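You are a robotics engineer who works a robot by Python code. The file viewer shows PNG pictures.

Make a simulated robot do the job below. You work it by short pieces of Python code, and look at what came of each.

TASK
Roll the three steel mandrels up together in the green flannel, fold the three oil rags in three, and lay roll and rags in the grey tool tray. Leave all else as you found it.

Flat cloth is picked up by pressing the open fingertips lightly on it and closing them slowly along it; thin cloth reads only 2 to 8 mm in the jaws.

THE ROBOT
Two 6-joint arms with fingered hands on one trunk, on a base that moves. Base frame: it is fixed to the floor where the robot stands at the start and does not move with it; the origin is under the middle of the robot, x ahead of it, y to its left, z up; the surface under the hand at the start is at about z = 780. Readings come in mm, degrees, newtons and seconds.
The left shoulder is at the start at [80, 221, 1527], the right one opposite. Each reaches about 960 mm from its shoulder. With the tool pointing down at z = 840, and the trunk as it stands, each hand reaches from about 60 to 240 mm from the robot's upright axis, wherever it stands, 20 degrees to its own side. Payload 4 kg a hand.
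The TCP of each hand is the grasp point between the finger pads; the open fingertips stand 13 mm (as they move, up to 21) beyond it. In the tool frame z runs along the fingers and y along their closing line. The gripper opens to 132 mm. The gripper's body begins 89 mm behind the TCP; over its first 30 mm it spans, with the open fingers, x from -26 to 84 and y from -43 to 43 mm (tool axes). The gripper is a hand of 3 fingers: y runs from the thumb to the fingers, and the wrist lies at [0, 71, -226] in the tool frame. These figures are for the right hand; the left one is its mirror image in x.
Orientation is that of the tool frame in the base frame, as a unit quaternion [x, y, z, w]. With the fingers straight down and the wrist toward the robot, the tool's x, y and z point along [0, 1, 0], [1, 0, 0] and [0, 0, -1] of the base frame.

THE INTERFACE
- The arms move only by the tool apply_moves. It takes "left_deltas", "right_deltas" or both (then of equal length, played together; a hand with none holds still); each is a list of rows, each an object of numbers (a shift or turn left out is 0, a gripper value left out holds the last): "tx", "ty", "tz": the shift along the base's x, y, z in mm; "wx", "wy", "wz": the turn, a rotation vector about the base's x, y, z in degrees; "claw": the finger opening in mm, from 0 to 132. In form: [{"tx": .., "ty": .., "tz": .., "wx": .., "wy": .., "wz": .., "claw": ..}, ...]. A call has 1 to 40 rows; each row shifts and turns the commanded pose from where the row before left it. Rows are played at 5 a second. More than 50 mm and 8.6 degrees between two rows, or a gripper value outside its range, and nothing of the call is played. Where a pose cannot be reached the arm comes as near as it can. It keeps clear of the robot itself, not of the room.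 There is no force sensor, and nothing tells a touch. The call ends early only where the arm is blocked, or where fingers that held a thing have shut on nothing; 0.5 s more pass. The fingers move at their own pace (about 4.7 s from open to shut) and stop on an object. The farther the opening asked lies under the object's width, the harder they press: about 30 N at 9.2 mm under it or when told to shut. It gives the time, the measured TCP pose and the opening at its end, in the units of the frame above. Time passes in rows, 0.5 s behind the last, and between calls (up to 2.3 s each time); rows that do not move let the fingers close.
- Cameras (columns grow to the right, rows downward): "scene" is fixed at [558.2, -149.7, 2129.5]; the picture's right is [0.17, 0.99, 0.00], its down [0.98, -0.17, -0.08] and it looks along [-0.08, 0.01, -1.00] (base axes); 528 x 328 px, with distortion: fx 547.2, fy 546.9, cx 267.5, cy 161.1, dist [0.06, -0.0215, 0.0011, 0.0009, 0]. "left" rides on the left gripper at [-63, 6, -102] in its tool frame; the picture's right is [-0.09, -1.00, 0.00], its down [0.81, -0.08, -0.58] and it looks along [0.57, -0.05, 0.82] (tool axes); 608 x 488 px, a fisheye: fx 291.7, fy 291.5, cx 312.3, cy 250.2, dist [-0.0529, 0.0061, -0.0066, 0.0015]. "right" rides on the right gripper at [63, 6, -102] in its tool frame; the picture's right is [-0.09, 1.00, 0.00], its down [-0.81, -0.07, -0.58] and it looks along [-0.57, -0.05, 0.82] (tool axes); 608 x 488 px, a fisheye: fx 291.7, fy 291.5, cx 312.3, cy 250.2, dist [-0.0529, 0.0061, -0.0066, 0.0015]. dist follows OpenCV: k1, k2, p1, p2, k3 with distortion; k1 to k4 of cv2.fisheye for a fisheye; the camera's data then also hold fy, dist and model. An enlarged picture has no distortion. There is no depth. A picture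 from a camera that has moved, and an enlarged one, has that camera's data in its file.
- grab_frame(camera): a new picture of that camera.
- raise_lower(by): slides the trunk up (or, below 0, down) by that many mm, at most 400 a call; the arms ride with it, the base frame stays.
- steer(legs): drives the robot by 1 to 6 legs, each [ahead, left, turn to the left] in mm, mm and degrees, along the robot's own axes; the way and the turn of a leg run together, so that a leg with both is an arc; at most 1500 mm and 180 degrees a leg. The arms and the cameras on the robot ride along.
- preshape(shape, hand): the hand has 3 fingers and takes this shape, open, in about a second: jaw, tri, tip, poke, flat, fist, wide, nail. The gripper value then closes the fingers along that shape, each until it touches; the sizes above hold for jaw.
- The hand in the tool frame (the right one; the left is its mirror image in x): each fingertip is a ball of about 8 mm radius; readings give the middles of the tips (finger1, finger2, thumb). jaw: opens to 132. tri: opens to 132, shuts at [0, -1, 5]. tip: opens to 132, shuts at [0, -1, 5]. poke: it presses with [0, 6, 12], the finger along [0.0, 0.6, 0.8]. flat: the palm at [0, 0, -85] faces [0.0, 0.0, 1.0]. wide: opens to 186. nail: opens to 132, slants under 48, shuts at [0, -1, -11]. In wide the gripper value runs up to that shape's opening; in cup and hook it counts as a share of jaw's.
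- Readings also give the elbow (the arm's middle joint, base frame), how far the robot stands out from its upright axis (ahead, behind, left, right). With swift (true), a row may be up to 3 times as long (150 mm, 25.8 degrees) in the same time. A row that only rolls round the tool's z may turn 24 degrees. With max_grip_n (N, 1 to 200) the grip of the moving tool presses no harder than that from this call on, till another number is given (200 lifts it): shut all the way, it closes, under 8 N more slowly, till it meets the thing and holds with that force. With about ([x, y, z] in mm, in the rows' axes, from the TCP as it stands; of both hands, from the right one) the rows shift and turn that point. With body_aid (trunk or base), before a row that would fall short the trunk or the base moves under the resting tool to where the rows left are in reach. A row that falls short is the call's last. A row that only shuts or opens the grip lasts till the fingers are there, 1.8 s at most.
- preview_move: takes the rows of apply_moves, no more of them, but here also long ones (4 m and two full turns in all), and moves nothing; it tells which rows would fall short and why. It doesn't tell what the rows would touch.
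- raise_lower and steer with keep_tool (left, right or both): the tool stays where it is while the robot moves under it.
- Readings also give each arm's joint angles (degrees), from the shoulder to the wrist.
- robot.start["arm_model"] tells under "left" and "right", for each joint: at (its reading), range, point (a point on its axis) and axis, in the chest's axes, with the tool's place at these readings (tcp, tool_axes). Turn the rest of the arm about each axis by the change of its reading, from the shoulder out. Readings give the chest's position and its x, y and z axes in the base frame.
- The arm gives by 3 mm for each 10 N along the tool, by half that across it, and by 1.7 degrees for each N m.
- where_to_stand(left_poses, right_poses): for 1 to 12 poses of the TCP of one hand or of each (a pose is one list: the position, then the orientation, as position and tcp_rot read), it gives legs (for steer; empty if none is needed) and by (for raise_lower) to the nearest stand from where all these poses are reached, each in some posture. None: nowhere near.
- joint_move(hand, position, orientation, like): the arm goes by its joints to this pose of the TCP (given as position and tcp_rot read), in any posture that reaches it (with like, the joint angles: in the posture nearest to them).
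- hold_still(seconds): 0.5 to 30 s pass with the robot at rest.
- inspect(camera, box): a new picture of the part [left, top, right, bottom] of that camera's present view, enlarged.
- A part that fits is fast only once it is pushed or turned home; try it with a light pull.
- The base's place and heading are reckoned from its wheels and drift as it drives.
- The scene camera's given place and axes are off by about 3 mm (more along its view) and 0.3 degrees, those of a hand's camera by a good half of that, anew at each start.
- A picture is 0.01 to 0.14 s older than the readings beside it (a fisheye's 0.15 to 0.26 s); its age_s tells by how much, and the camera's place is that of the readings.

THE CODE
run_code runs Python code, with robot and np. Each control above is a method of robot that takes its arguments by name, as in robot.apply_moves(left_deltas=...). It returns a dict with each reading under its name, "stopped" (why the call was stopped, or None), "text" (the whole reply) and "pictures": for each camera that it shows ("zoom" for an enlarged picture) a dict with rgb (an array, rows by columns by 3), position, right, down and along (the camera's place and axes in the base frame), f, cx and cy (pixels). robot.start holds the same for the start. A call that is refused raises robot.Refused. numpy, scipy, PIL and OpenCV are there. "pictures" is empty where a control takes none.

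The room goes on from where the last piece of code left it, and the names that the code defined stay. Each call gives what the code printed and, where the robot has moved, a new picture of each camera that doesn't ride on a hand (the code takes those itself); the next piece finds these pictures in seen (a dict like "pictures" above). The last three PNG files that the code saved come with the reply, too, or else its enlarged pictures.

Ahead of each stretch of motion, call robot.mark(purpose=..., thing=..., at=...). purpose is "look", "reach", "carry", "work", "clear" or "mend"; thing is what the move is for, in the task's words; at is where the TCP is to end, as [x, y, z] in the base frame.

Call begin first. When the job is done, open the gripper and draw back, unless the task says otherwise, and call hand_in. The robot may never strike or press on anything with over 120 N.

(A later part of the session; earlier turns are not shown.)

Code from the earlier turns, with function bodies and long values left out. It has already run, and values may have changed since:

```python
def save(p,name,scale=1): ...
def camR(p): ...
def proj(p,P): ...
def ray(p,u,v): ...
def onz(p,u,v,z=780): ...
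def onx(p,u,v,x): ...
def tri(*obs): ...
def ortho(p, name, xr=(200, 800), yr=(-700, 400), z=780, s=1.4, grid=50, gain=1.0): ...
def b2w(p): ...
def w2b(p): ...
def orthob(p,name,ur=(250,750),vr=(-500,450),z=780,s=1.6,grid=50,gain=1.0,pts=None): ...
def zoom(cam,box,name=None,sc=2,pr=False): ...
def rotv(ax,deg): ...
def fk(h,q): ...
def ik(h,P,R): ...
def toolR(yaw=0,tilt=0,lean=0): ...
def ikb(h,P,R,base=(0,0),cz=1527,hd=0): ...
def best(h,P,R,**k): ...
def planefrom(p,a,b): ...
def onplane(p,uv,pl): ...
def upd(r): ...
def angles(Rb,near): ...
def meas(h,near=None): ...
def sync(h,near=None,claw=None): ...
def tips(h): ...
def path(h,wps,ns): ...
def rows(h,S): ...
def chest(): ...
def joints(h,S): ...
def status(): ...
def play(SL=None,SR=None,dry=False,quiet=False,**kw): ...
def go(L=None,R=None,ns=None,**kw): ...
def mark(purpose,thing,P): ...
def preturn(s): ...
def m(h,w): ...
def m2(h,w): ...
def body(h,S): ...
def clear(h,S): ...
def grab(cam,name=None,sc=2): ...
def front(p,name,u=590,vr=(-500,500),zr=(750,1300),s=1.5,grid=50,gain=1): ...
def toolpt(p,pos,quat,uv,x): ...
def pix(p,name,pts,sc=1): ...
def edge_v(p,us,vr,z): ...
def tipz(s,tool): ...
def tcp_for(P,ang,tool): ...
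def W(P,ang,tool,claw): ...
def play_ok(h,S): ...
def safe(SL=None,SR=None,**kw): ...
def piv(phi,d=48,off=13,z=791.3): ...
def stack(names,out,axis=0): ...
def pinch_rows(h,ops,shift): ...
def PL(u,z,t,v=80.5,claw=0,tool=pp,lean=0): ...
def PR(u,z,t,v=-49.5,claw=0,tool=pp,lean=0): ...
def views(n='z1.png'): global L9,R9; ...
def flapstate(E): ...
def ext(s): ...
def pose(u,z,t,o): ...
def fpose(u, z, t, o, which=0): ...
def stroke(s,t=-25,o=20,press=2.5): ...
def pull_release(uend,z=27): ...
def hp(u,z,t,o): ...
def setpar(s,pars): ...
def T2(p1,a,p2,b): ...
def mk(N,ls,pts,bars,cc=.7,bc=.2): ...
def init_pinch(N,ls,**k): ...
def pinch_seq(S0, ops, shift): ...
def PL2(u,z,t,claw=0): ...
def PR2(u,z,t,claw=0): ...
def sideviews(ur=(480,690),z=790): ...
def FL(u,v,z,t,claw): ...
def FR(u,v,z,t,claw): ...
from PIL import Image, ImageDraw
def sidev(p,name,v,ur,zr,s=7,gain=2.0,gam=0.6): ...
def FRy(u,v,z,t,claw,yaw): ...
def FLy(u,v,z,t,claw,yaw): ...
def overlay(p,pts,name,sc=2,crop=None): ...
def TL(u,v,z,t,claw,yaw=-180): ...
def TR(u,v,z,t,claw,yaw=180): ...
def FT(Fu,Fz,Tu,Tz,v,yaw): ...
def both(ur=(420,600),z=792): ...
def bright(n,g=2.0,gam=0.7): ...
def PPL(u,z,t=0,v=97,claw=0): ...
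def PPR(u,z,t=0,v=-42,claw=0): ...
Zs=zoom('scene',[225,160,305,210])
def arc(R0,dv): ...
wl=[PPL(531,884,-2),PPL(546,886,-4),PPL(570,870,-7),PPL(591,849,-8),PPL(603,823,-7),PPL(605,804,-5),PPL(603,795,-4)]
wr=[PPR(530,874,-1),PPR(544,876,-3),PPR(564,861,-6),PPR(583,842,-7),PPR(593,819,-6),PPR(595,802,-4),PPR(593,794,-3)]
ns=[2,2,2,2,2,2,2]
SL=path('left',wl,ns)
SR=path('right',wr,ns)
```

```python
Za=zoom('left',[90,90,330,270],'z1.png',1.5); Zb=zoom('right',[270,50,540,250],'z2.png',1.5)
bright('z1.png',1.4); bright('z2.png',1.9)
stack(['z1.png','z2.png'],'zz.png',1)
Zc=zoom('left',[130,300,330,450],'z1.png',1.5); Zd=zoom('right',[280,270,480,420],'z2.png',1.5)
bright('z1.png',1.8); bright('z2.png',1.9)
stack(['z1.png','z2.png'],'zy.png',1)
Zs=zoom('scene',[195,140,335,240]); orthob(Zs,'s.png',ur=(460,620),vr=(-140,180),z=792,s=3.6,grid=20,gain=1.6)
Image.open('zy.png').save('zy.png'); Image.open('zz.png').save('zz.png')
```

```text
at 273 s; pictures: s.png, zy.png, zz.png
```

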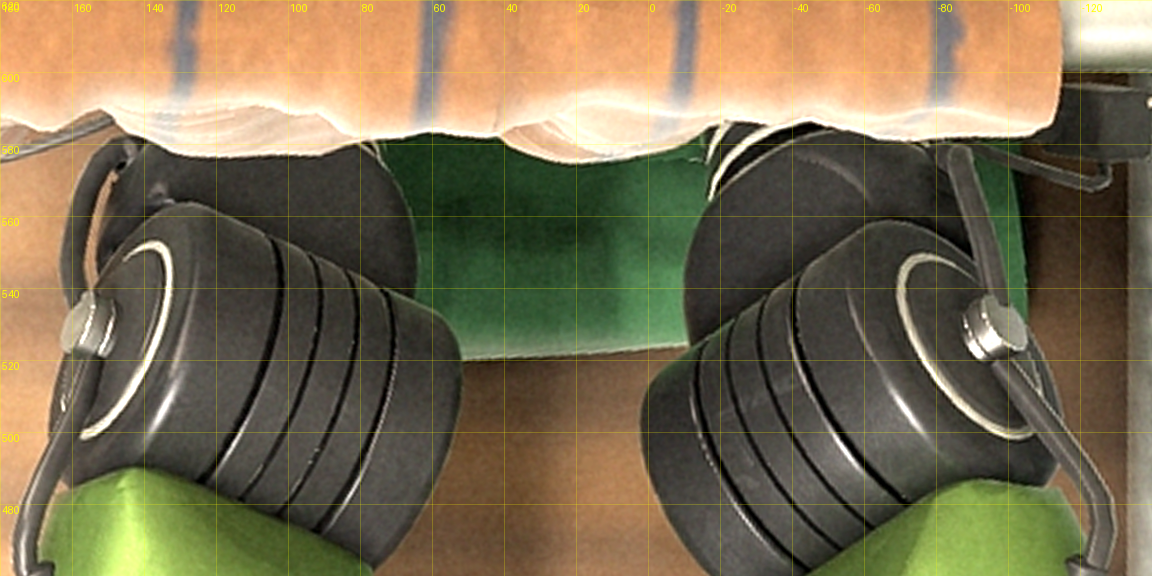

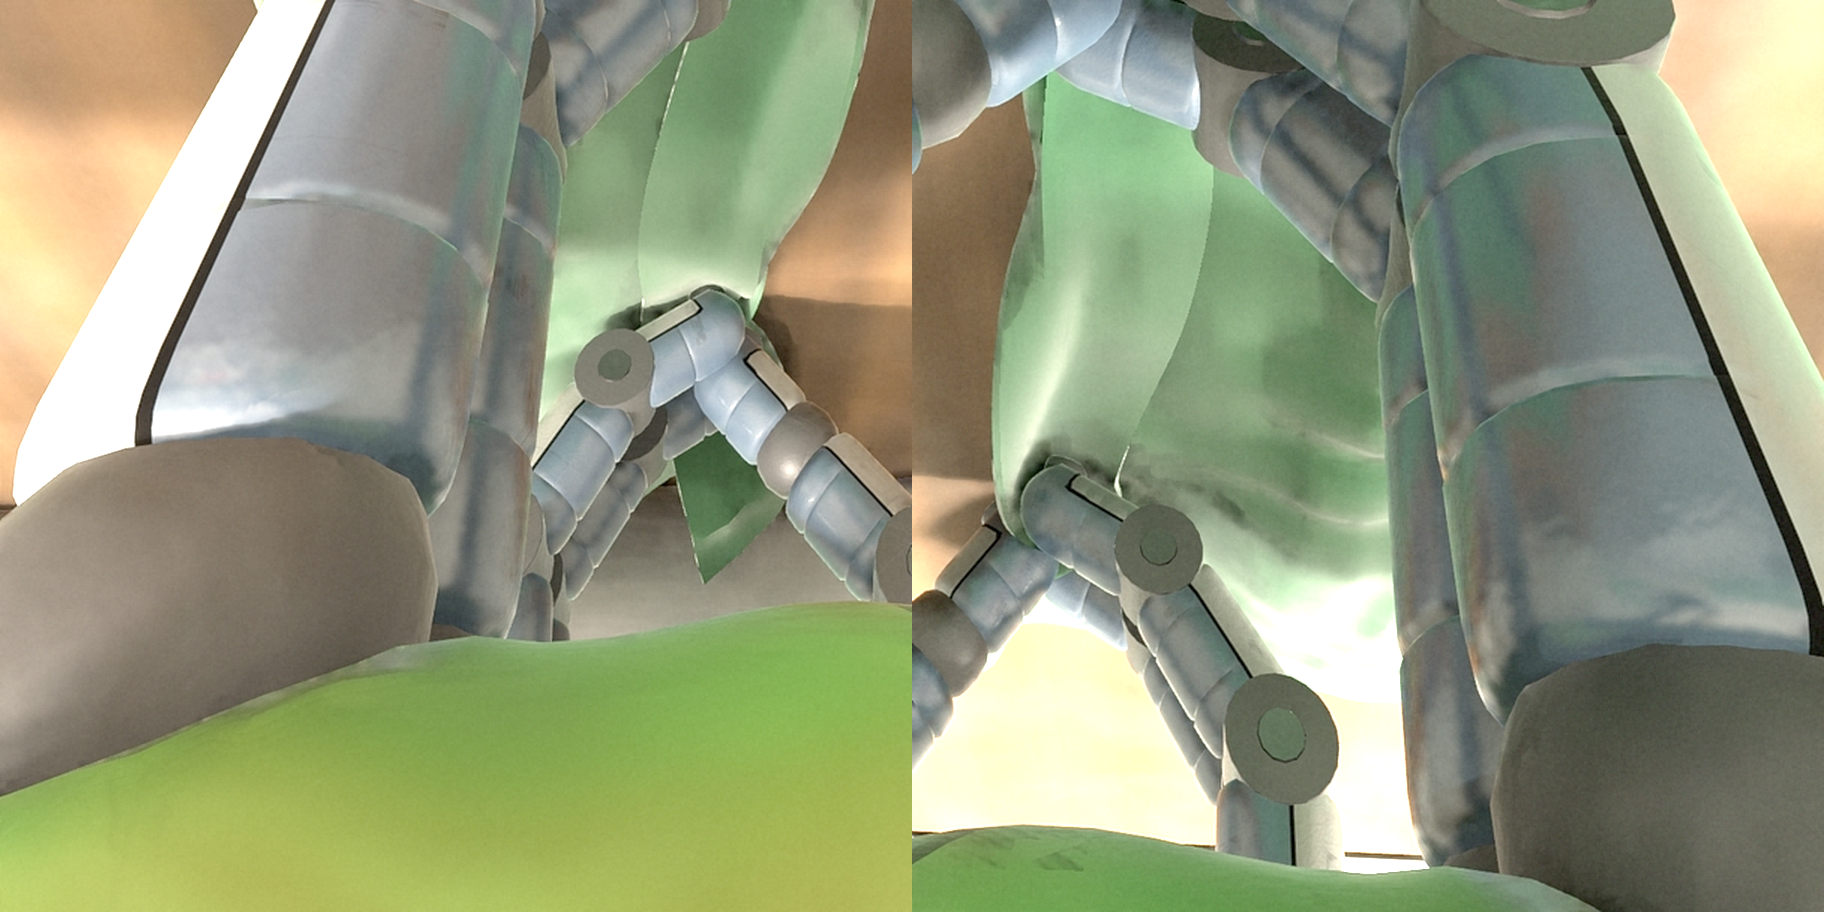

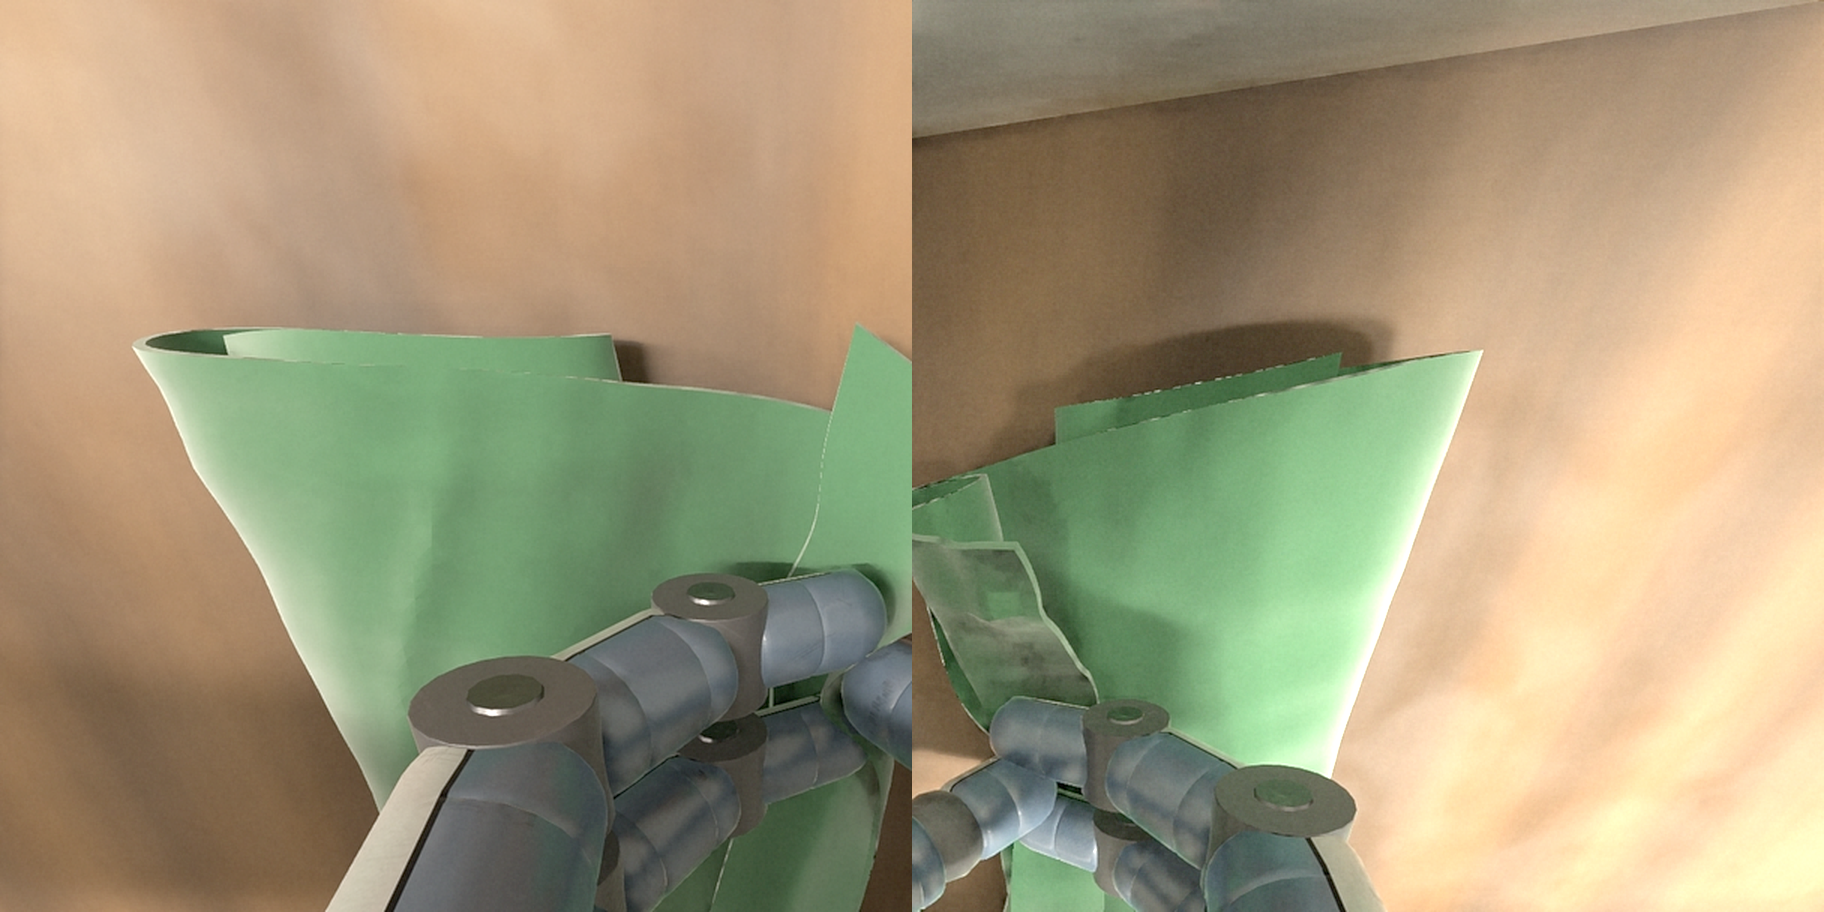

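```python
mark('clear','green flannel',[612,97,799])
SL=np.array([FLy(598,97,793.6,-6,13,-180),FLy(598,97,793.6,-9,16,-180),FLy(598,97,793.6,-11,16,-180),FLy(598,97,793.6,-11,16,-180)])
SR=np.array([FLy(586,-42,793.6,-6,13,180),FLy(586,-42,793.6,-9,16,180),FLy(586,-42,793.6,-11,16,180),FLy(586,-42,793.6,-11,16,180)])
r=safe(SL,SR)
pl,pr=sideviews(ur=(480,660),z=788)
views(); stack(['z1.png','z2.png'],'zz.png',1)
Image.open('o.png').save('o.png'); Image.open('zz.png').save('zz.png')
```

```text
left cmd [612.8, 97.0, 801.6, -180.0, -11.0, 0.0, 16.0] 
    meas [614.7, 96.1, 800.1, -180.0, -10.9, -0.1, 14.9] q [-16.5, 15.5, 0.0, 52.0, -37.1, -21.7, -134.4] 
    tips [[600.0, 108.5, 792.0], [599.9, 84.4, 790.9], [633.9, 95.8, 799.1]]
right cmd [600.8, -42.0, 801.6, 180.0, -11.0, 0.0, 16.0] 
    meas [601.2, -41.5, 800.6, 180.3, -10.9, 0.0, 15.7] q [-23.8, 16.8, 0.0, 50.1, -46.2, -25.5, -121.5] 
    tips [[586.4, -53.6, 792.9], [585.8, -29.3, 792.6], [619.1, -41.5, 799.8]]
t 274.1 chest [3.9, -1.3, 1527.2] base [-2.6, -0.8, -20.8] stopped None
at 274 s; pictures: scene, z2.png, o.png, zz.png
```

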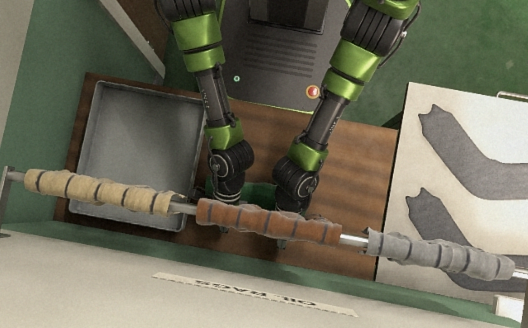

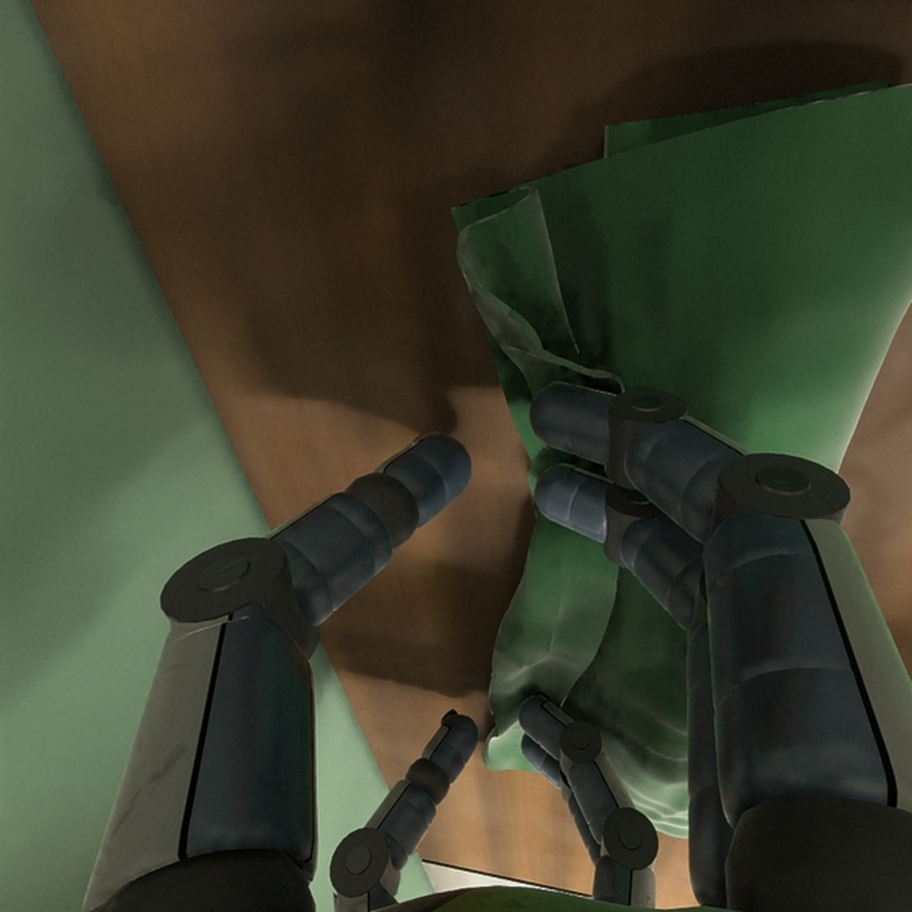

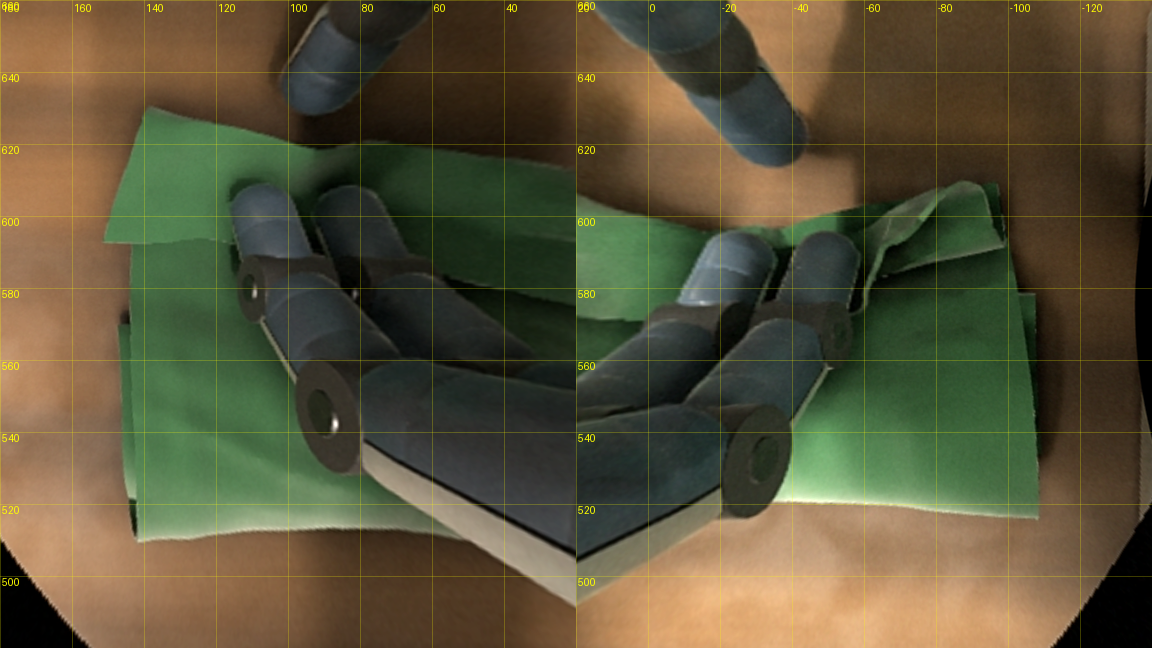

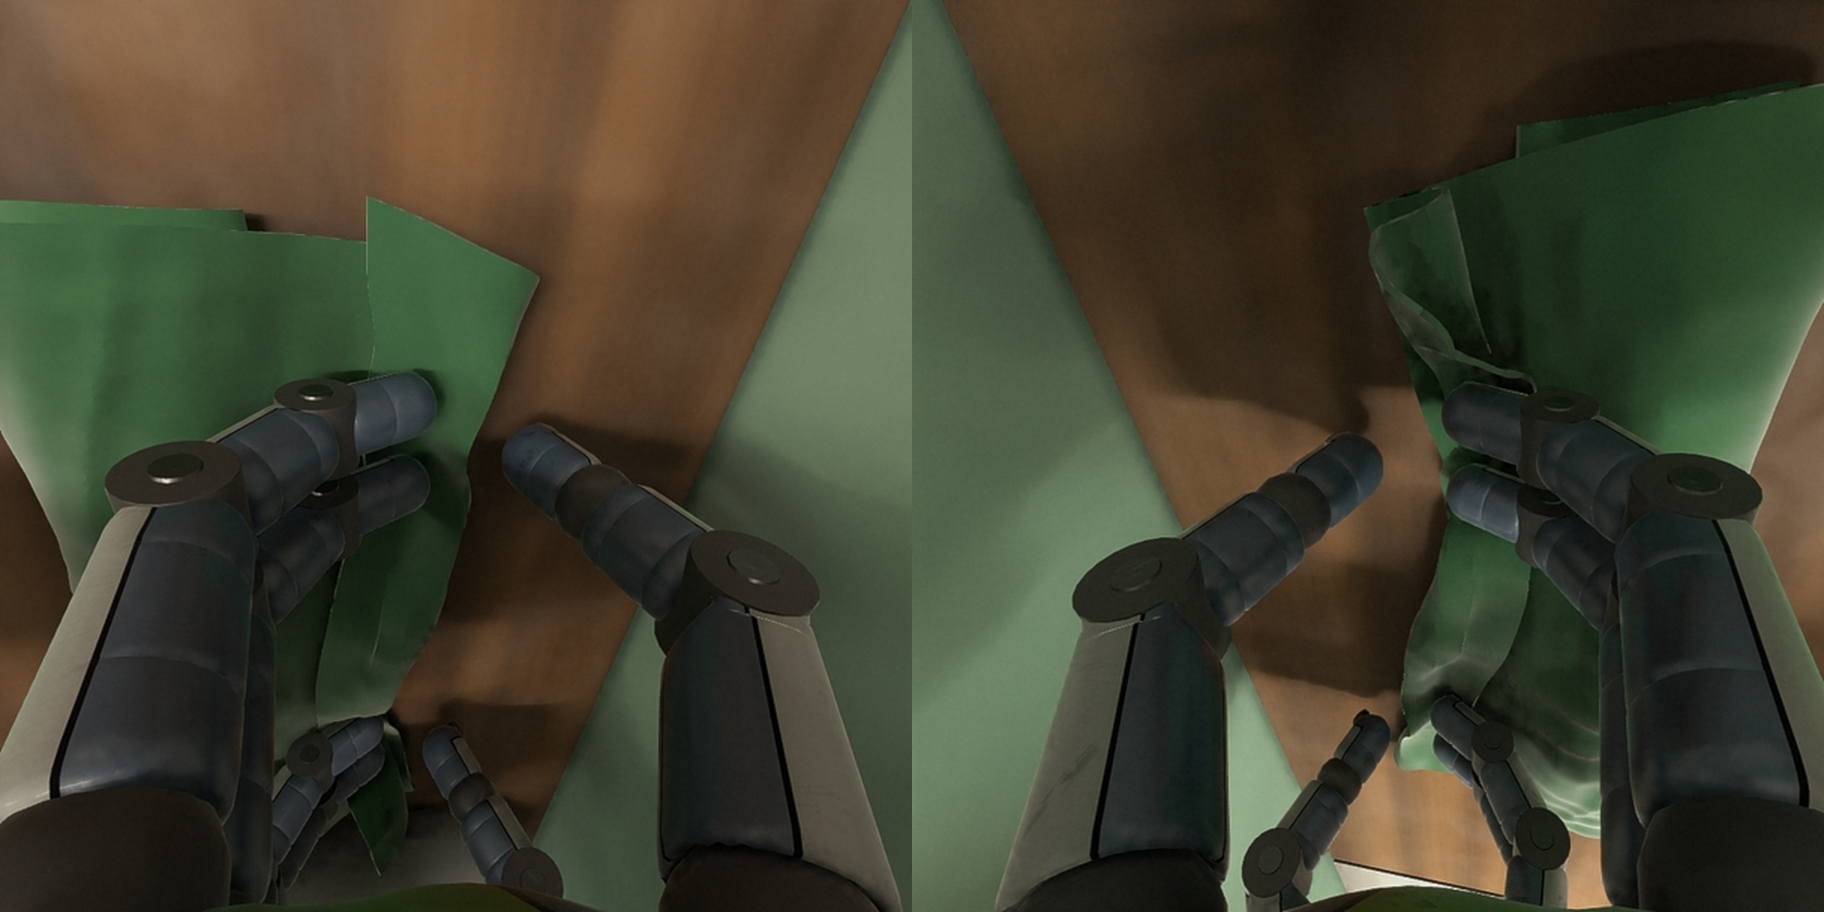

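```python
mark('work','green flannel',[650,97,806])
SL=path('left',[FLy(612,97,794.0,-15,16,-180),FLy(636,97,794.0,-19,16,-180)],[3,4])
SR=path('right',[FLy(603,-42,793.2,-15,16,180),FLy(632,-42,793.0,-19,16,180)],[3,4])
clear('left',SL); clear('right',SR)
r=safe(SL,SR)
pl,pr=sideviews(ur=(480,690),z=786)
views(); stack(['z1.png','z2.png'],'zz.png',1)
Image.open('o.png').save('o.png'); Image.open('zz.png').save('zz.png')
```

```text
left elbow min [ 211.  177. 1175.] max [ 234.  182. 1185.] | wrist min [499.  97. 994.] max [ 509.   97. 1008.]
right elbow min [ 216. -162. 1180.] max [ 251. -150. 1198.] | wrist min [489. -43. 993.] max [ 505.  -43. 1008.]
left cmd [649.5, 97.0, 803.9, -180.0, -19.0, 0.0, 16.0] 
    meas [650.8, 96.3, 802.7, -179.9, -18.8, 0.0, 14.6] q [-16.1, 19.3, 0.0, 43.4, -71.4, -14.6, -100.6] 
    tips [[637.4, 108.7, 792.7], [637.5, 84.6, 791.6], [670.0, 96.0, 804.4]]
right cmd [645.5, -42.0, 802.9, 180.0, -19.0, 0.0, 16.0] 
    meas [645.1, -42.4, 802.0, 179.9, -19.1, -0.2, 15.7] q [-22.9, 22.7, 0.0, 37.5, -81.5, -19.7, -86.7] 
    tips [[631.6, -54.4, 792.2], [631.2, -30.1, 791.9], [663.0, -42.5, 803.7]]
t 276.8 chest [3.9, -1.3, 1527.2] base [-2.6, -0.8, -20.8] stopped None
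at 277 s; pictures: scene, z2.png, o.png, zz.png
```

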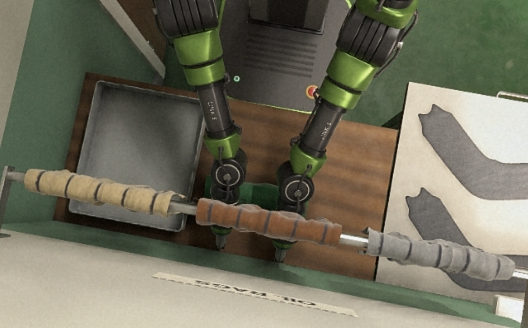

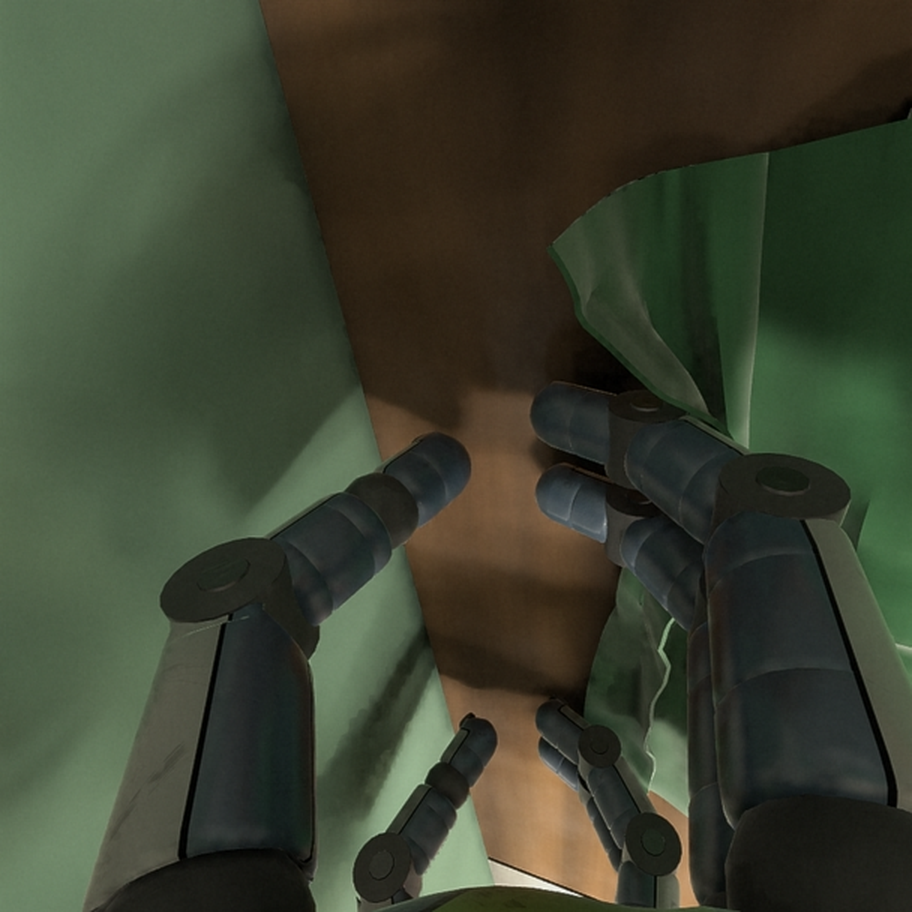

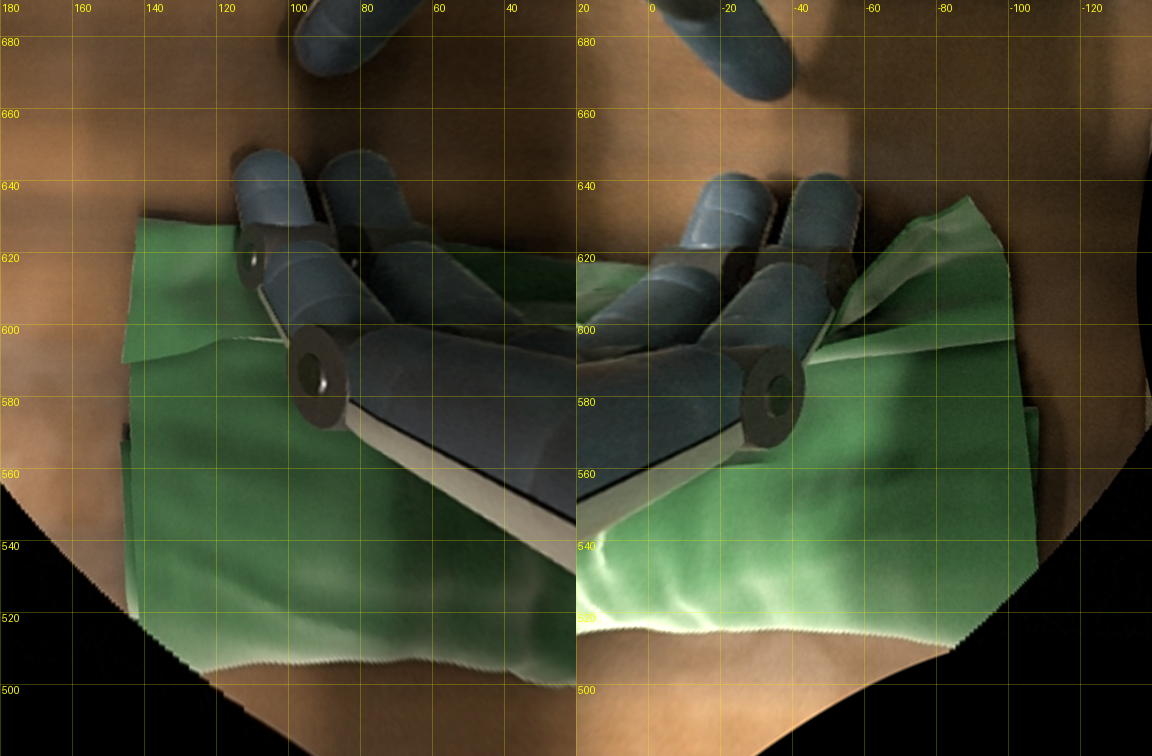

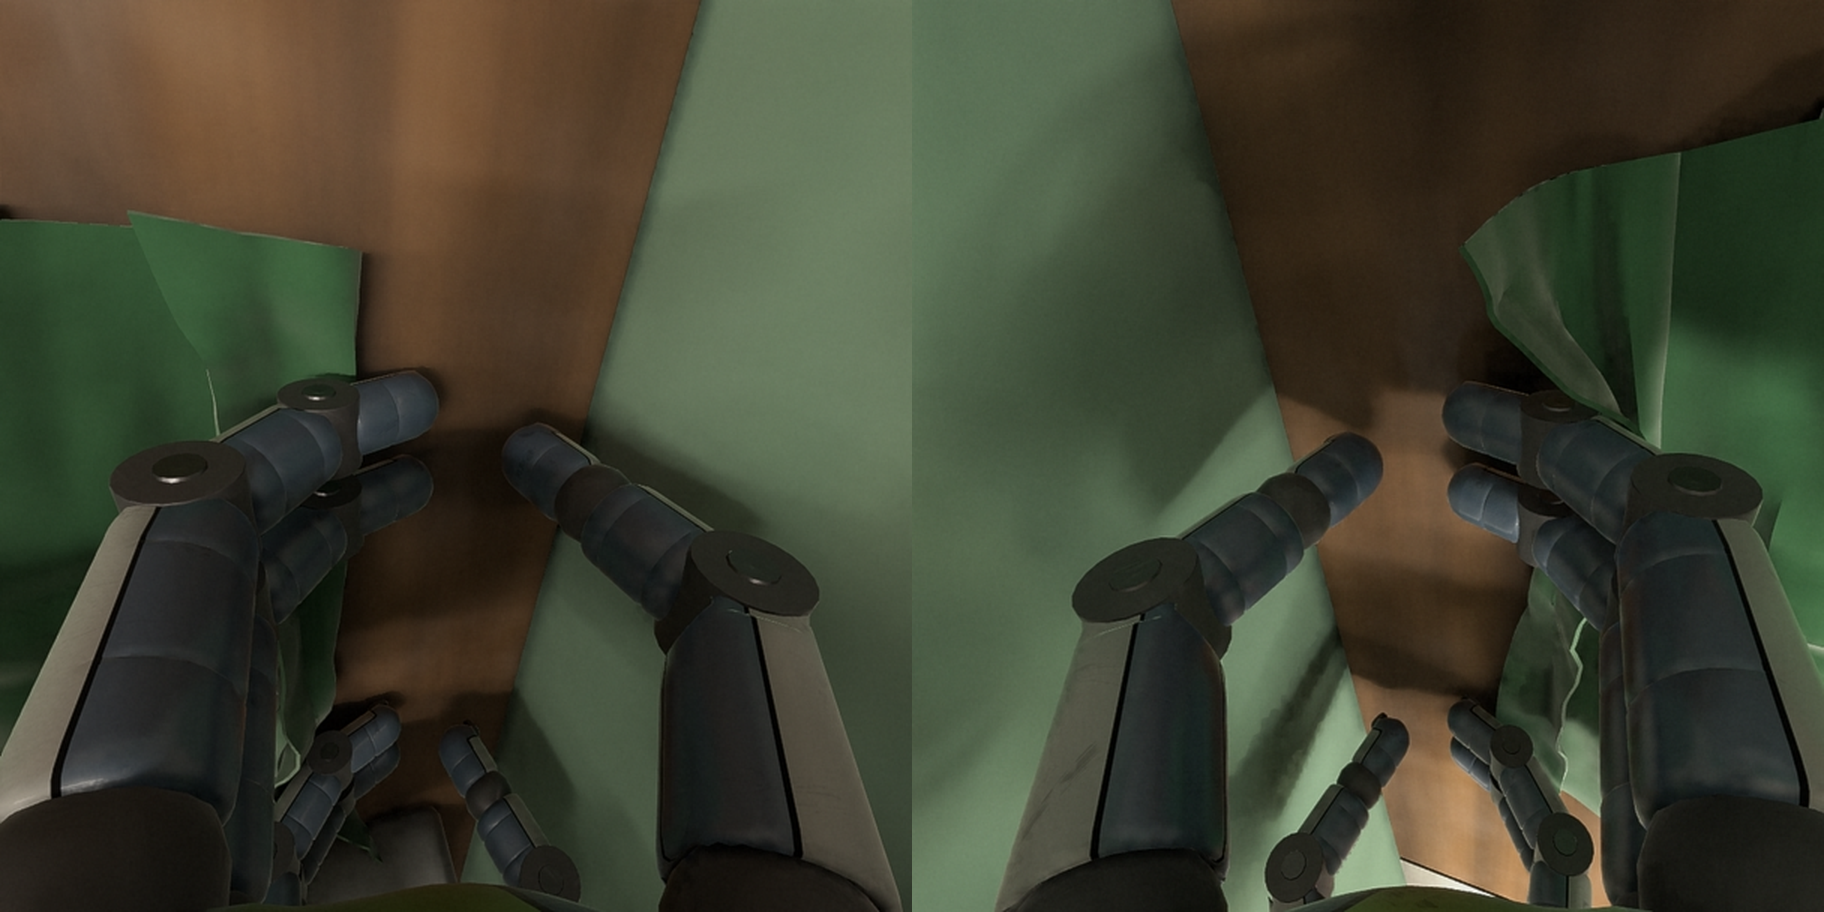

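```python
mark('reach','green flannel',[578,85,838])
SL=path('left',[FLy(637,97,815,-18,19,-180),FLy(618,93,836,-13,19,-180),FLy(560,85,834,-3,19,-180)],[2,2,4])
SR=path('right',[FLy(633,-42,815,-18,19,180),FLy(616,-37,836,-13,19,180),FLy(563,-27,834,-3,19,180)],[2,2,4])
clear('left',SL); clear('right',SR)
r=safe(SL,SR)
both(ur=(480,690),z=790)
stack(['z1.png','z2.png'],'zz.png',1)
Image.open('o.png').save('o.png'); Image.open('zz.png').save('zz.png')
```

```text
left elbow min [ 183.  178. 1166.] max [ 230.  187. 1183.] | wrist min [ 495.   85. 1003.] max [ 516.   97. 1061.]
right elbow min [ 203. -164. 1175.] max [ 244. -153. 1194.] | wrist min [ 498.  -43. 1002.] max [ 513.  -28. 1061.]
left cmd [577.2, 85.0, 839.9, -180.0, -3.0, 0.0, 19.0] 
    meas [579.2, 84.3, 839.9, -180.2, -3.1, 0.2, 17.0] q [-18.1, 10.7, 0.0, 68.2, -19.6, -38.7, -151.1] 
    tips [[561.9, 96.2, 832.8], [562.0, 72.0, 833.0], [598.6, 84.0, 835.5]]
right cmd [580.2, -27.0, 839.9, 180.0, -3.0, 0.0, 19.0] 
    meas [579.6, -27.4, 839.6, 180.1, -2.9, 0.1, 18.9] q [-25.0, 14.8, 0.0, 62.5, -26.5, -40.2, -140.4] 
    tips [[562.0, -39.4, 833.9], [562.4, -15.4, 833.6], [599.0, -27.0, 836.0]]
t 278.8 chest [3.5, -1.1, 1527.2] base [-2.6, -0.8, -20.8] stopped None
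at 279 s; pictures: scene, z2.png, o.png, zz.png
```

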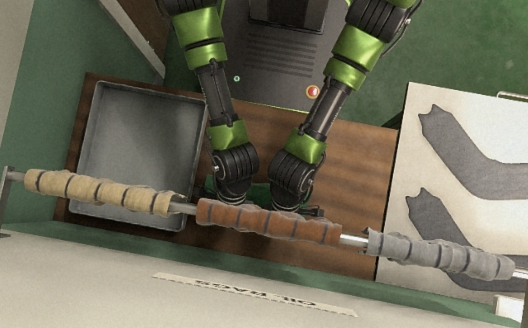

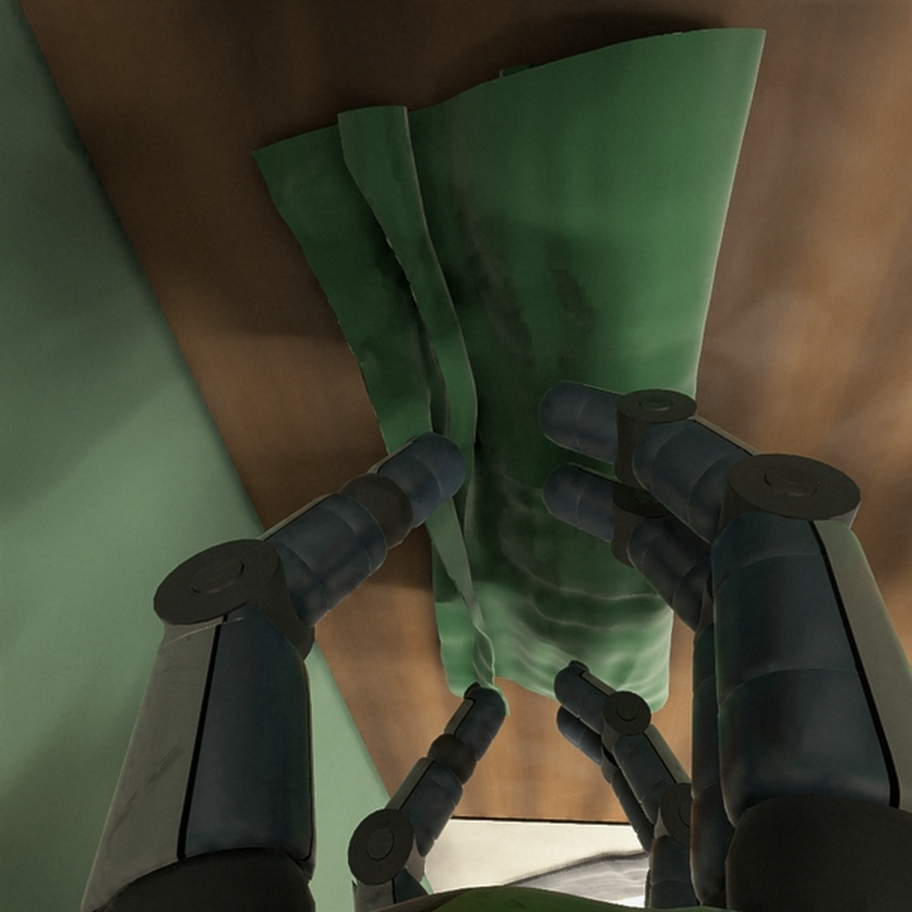

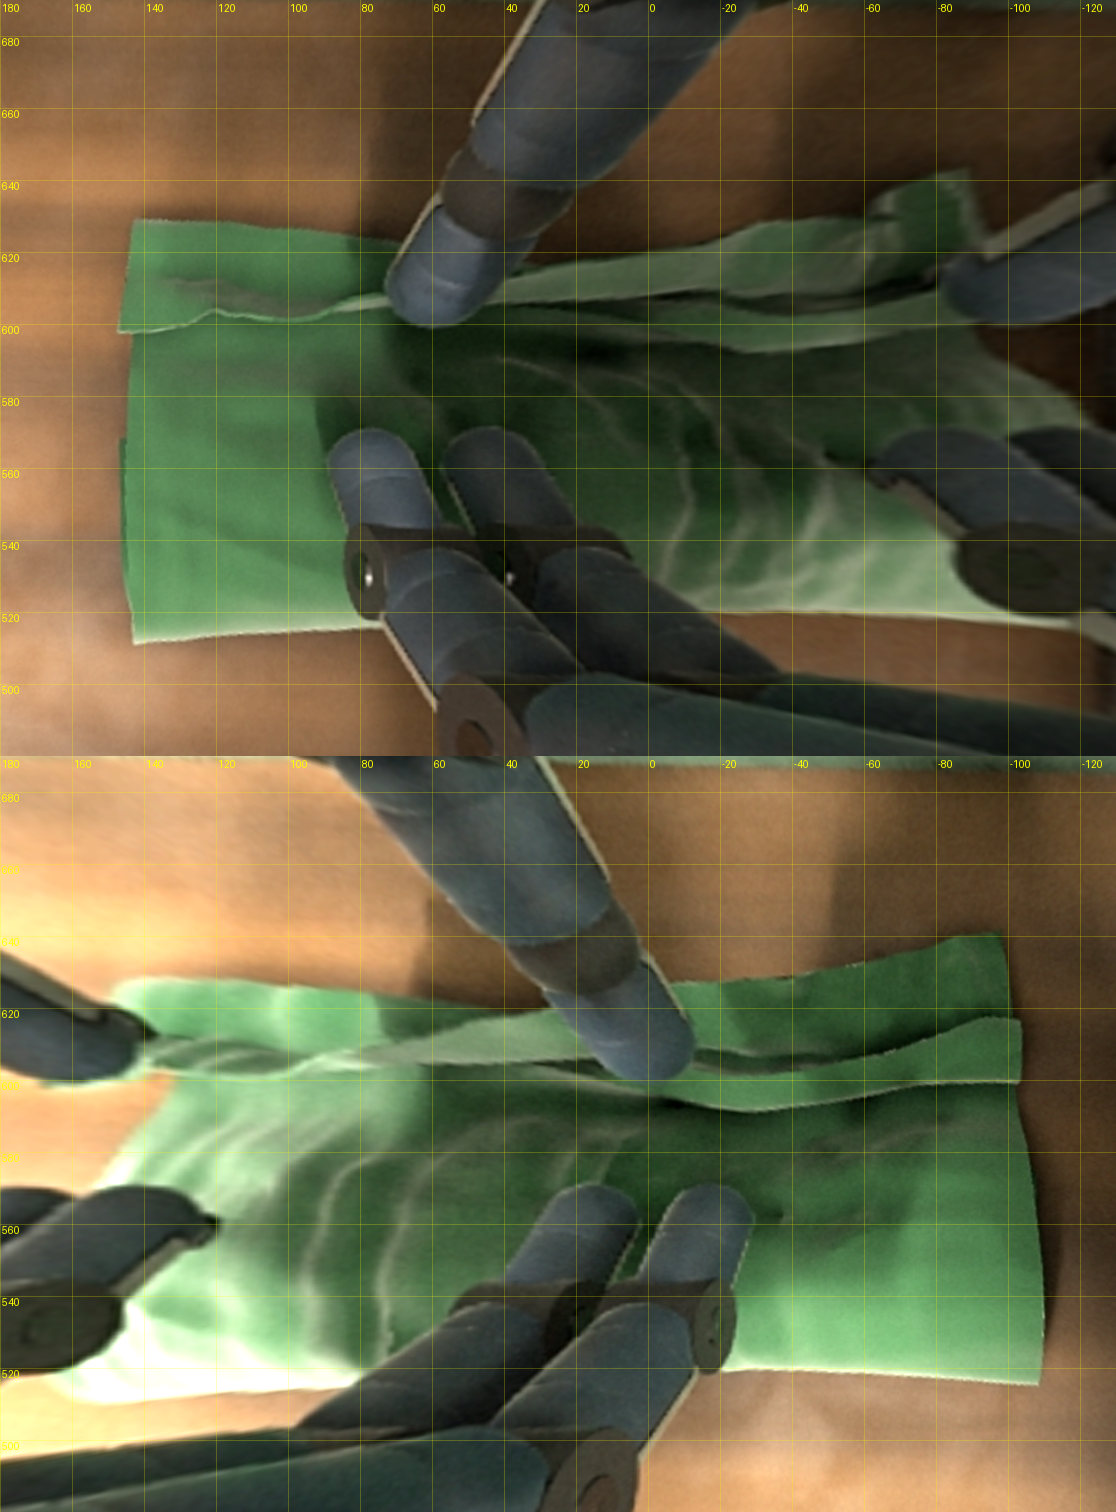

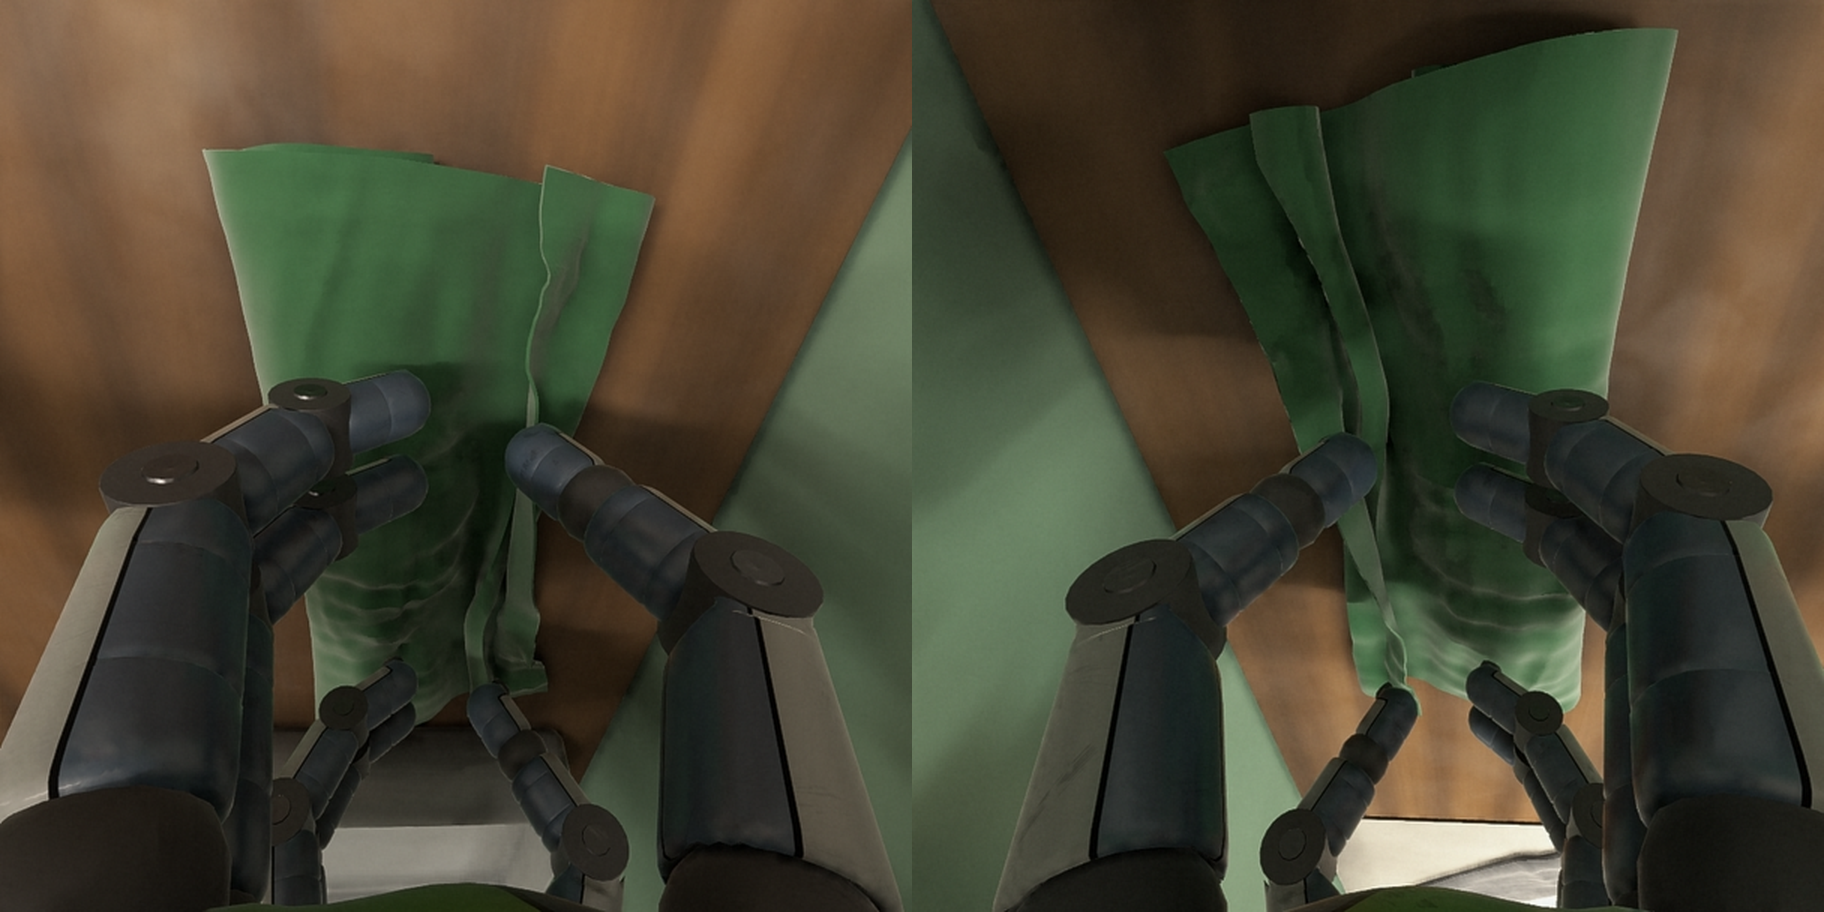

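```python
mark('reach','green flannel',[573,85,808])
SL=path('left',[FLy(555,85,810,-1.5,19,-180),FLy(555,85,803,-1.5,19,-180)],[2,2])
SR=path('right',[FLy(558,-25,807,-1.5,19,180),FLy(558,-25,799,-1.5,19,180)],[2,2])
r=safe(SL,SR)
both(ur=(480,660),z=792)
Image.open('o.png').save('o.png')
```

```text
left cmd [572.4, 85.0, 808.5, -180.0, -1.5, 0.0, 19.0] 
    meas [574.1, 84.3, 809.8, -180.2, -1.7, -0.1, 17.6] q [-18.2, 13.0, 0.0, 60.0, -21.6, -34.5, -148.4] 
    tips [[557.5, 96.4, 804.1], [557.6, 72.3, 804.1], [593.5, 84.0, 805.0]]
right cmd [575.4, -25.0, 804.5, 180.0, -1.5, 0.0, 19.0] 
    meas [575.1, -25.1, 806.9, 180.0, -1.6, -0.3, 19.2] q [-25.1, 17.8, 0.0, 52.6, -29.0, -34.8, -136.3] 
    tips [[559.2, -37.0, 801.5], [558.6, -13.3, 802.5], [594.4, -24.7, 802.8]]
t 280.1 chest [2.0, -0.6, 1527.4] base [-2.6, -0.8, -20.8] stopped None
at 280 s; pictures: scene, z1.png, z2.png, o.png
```

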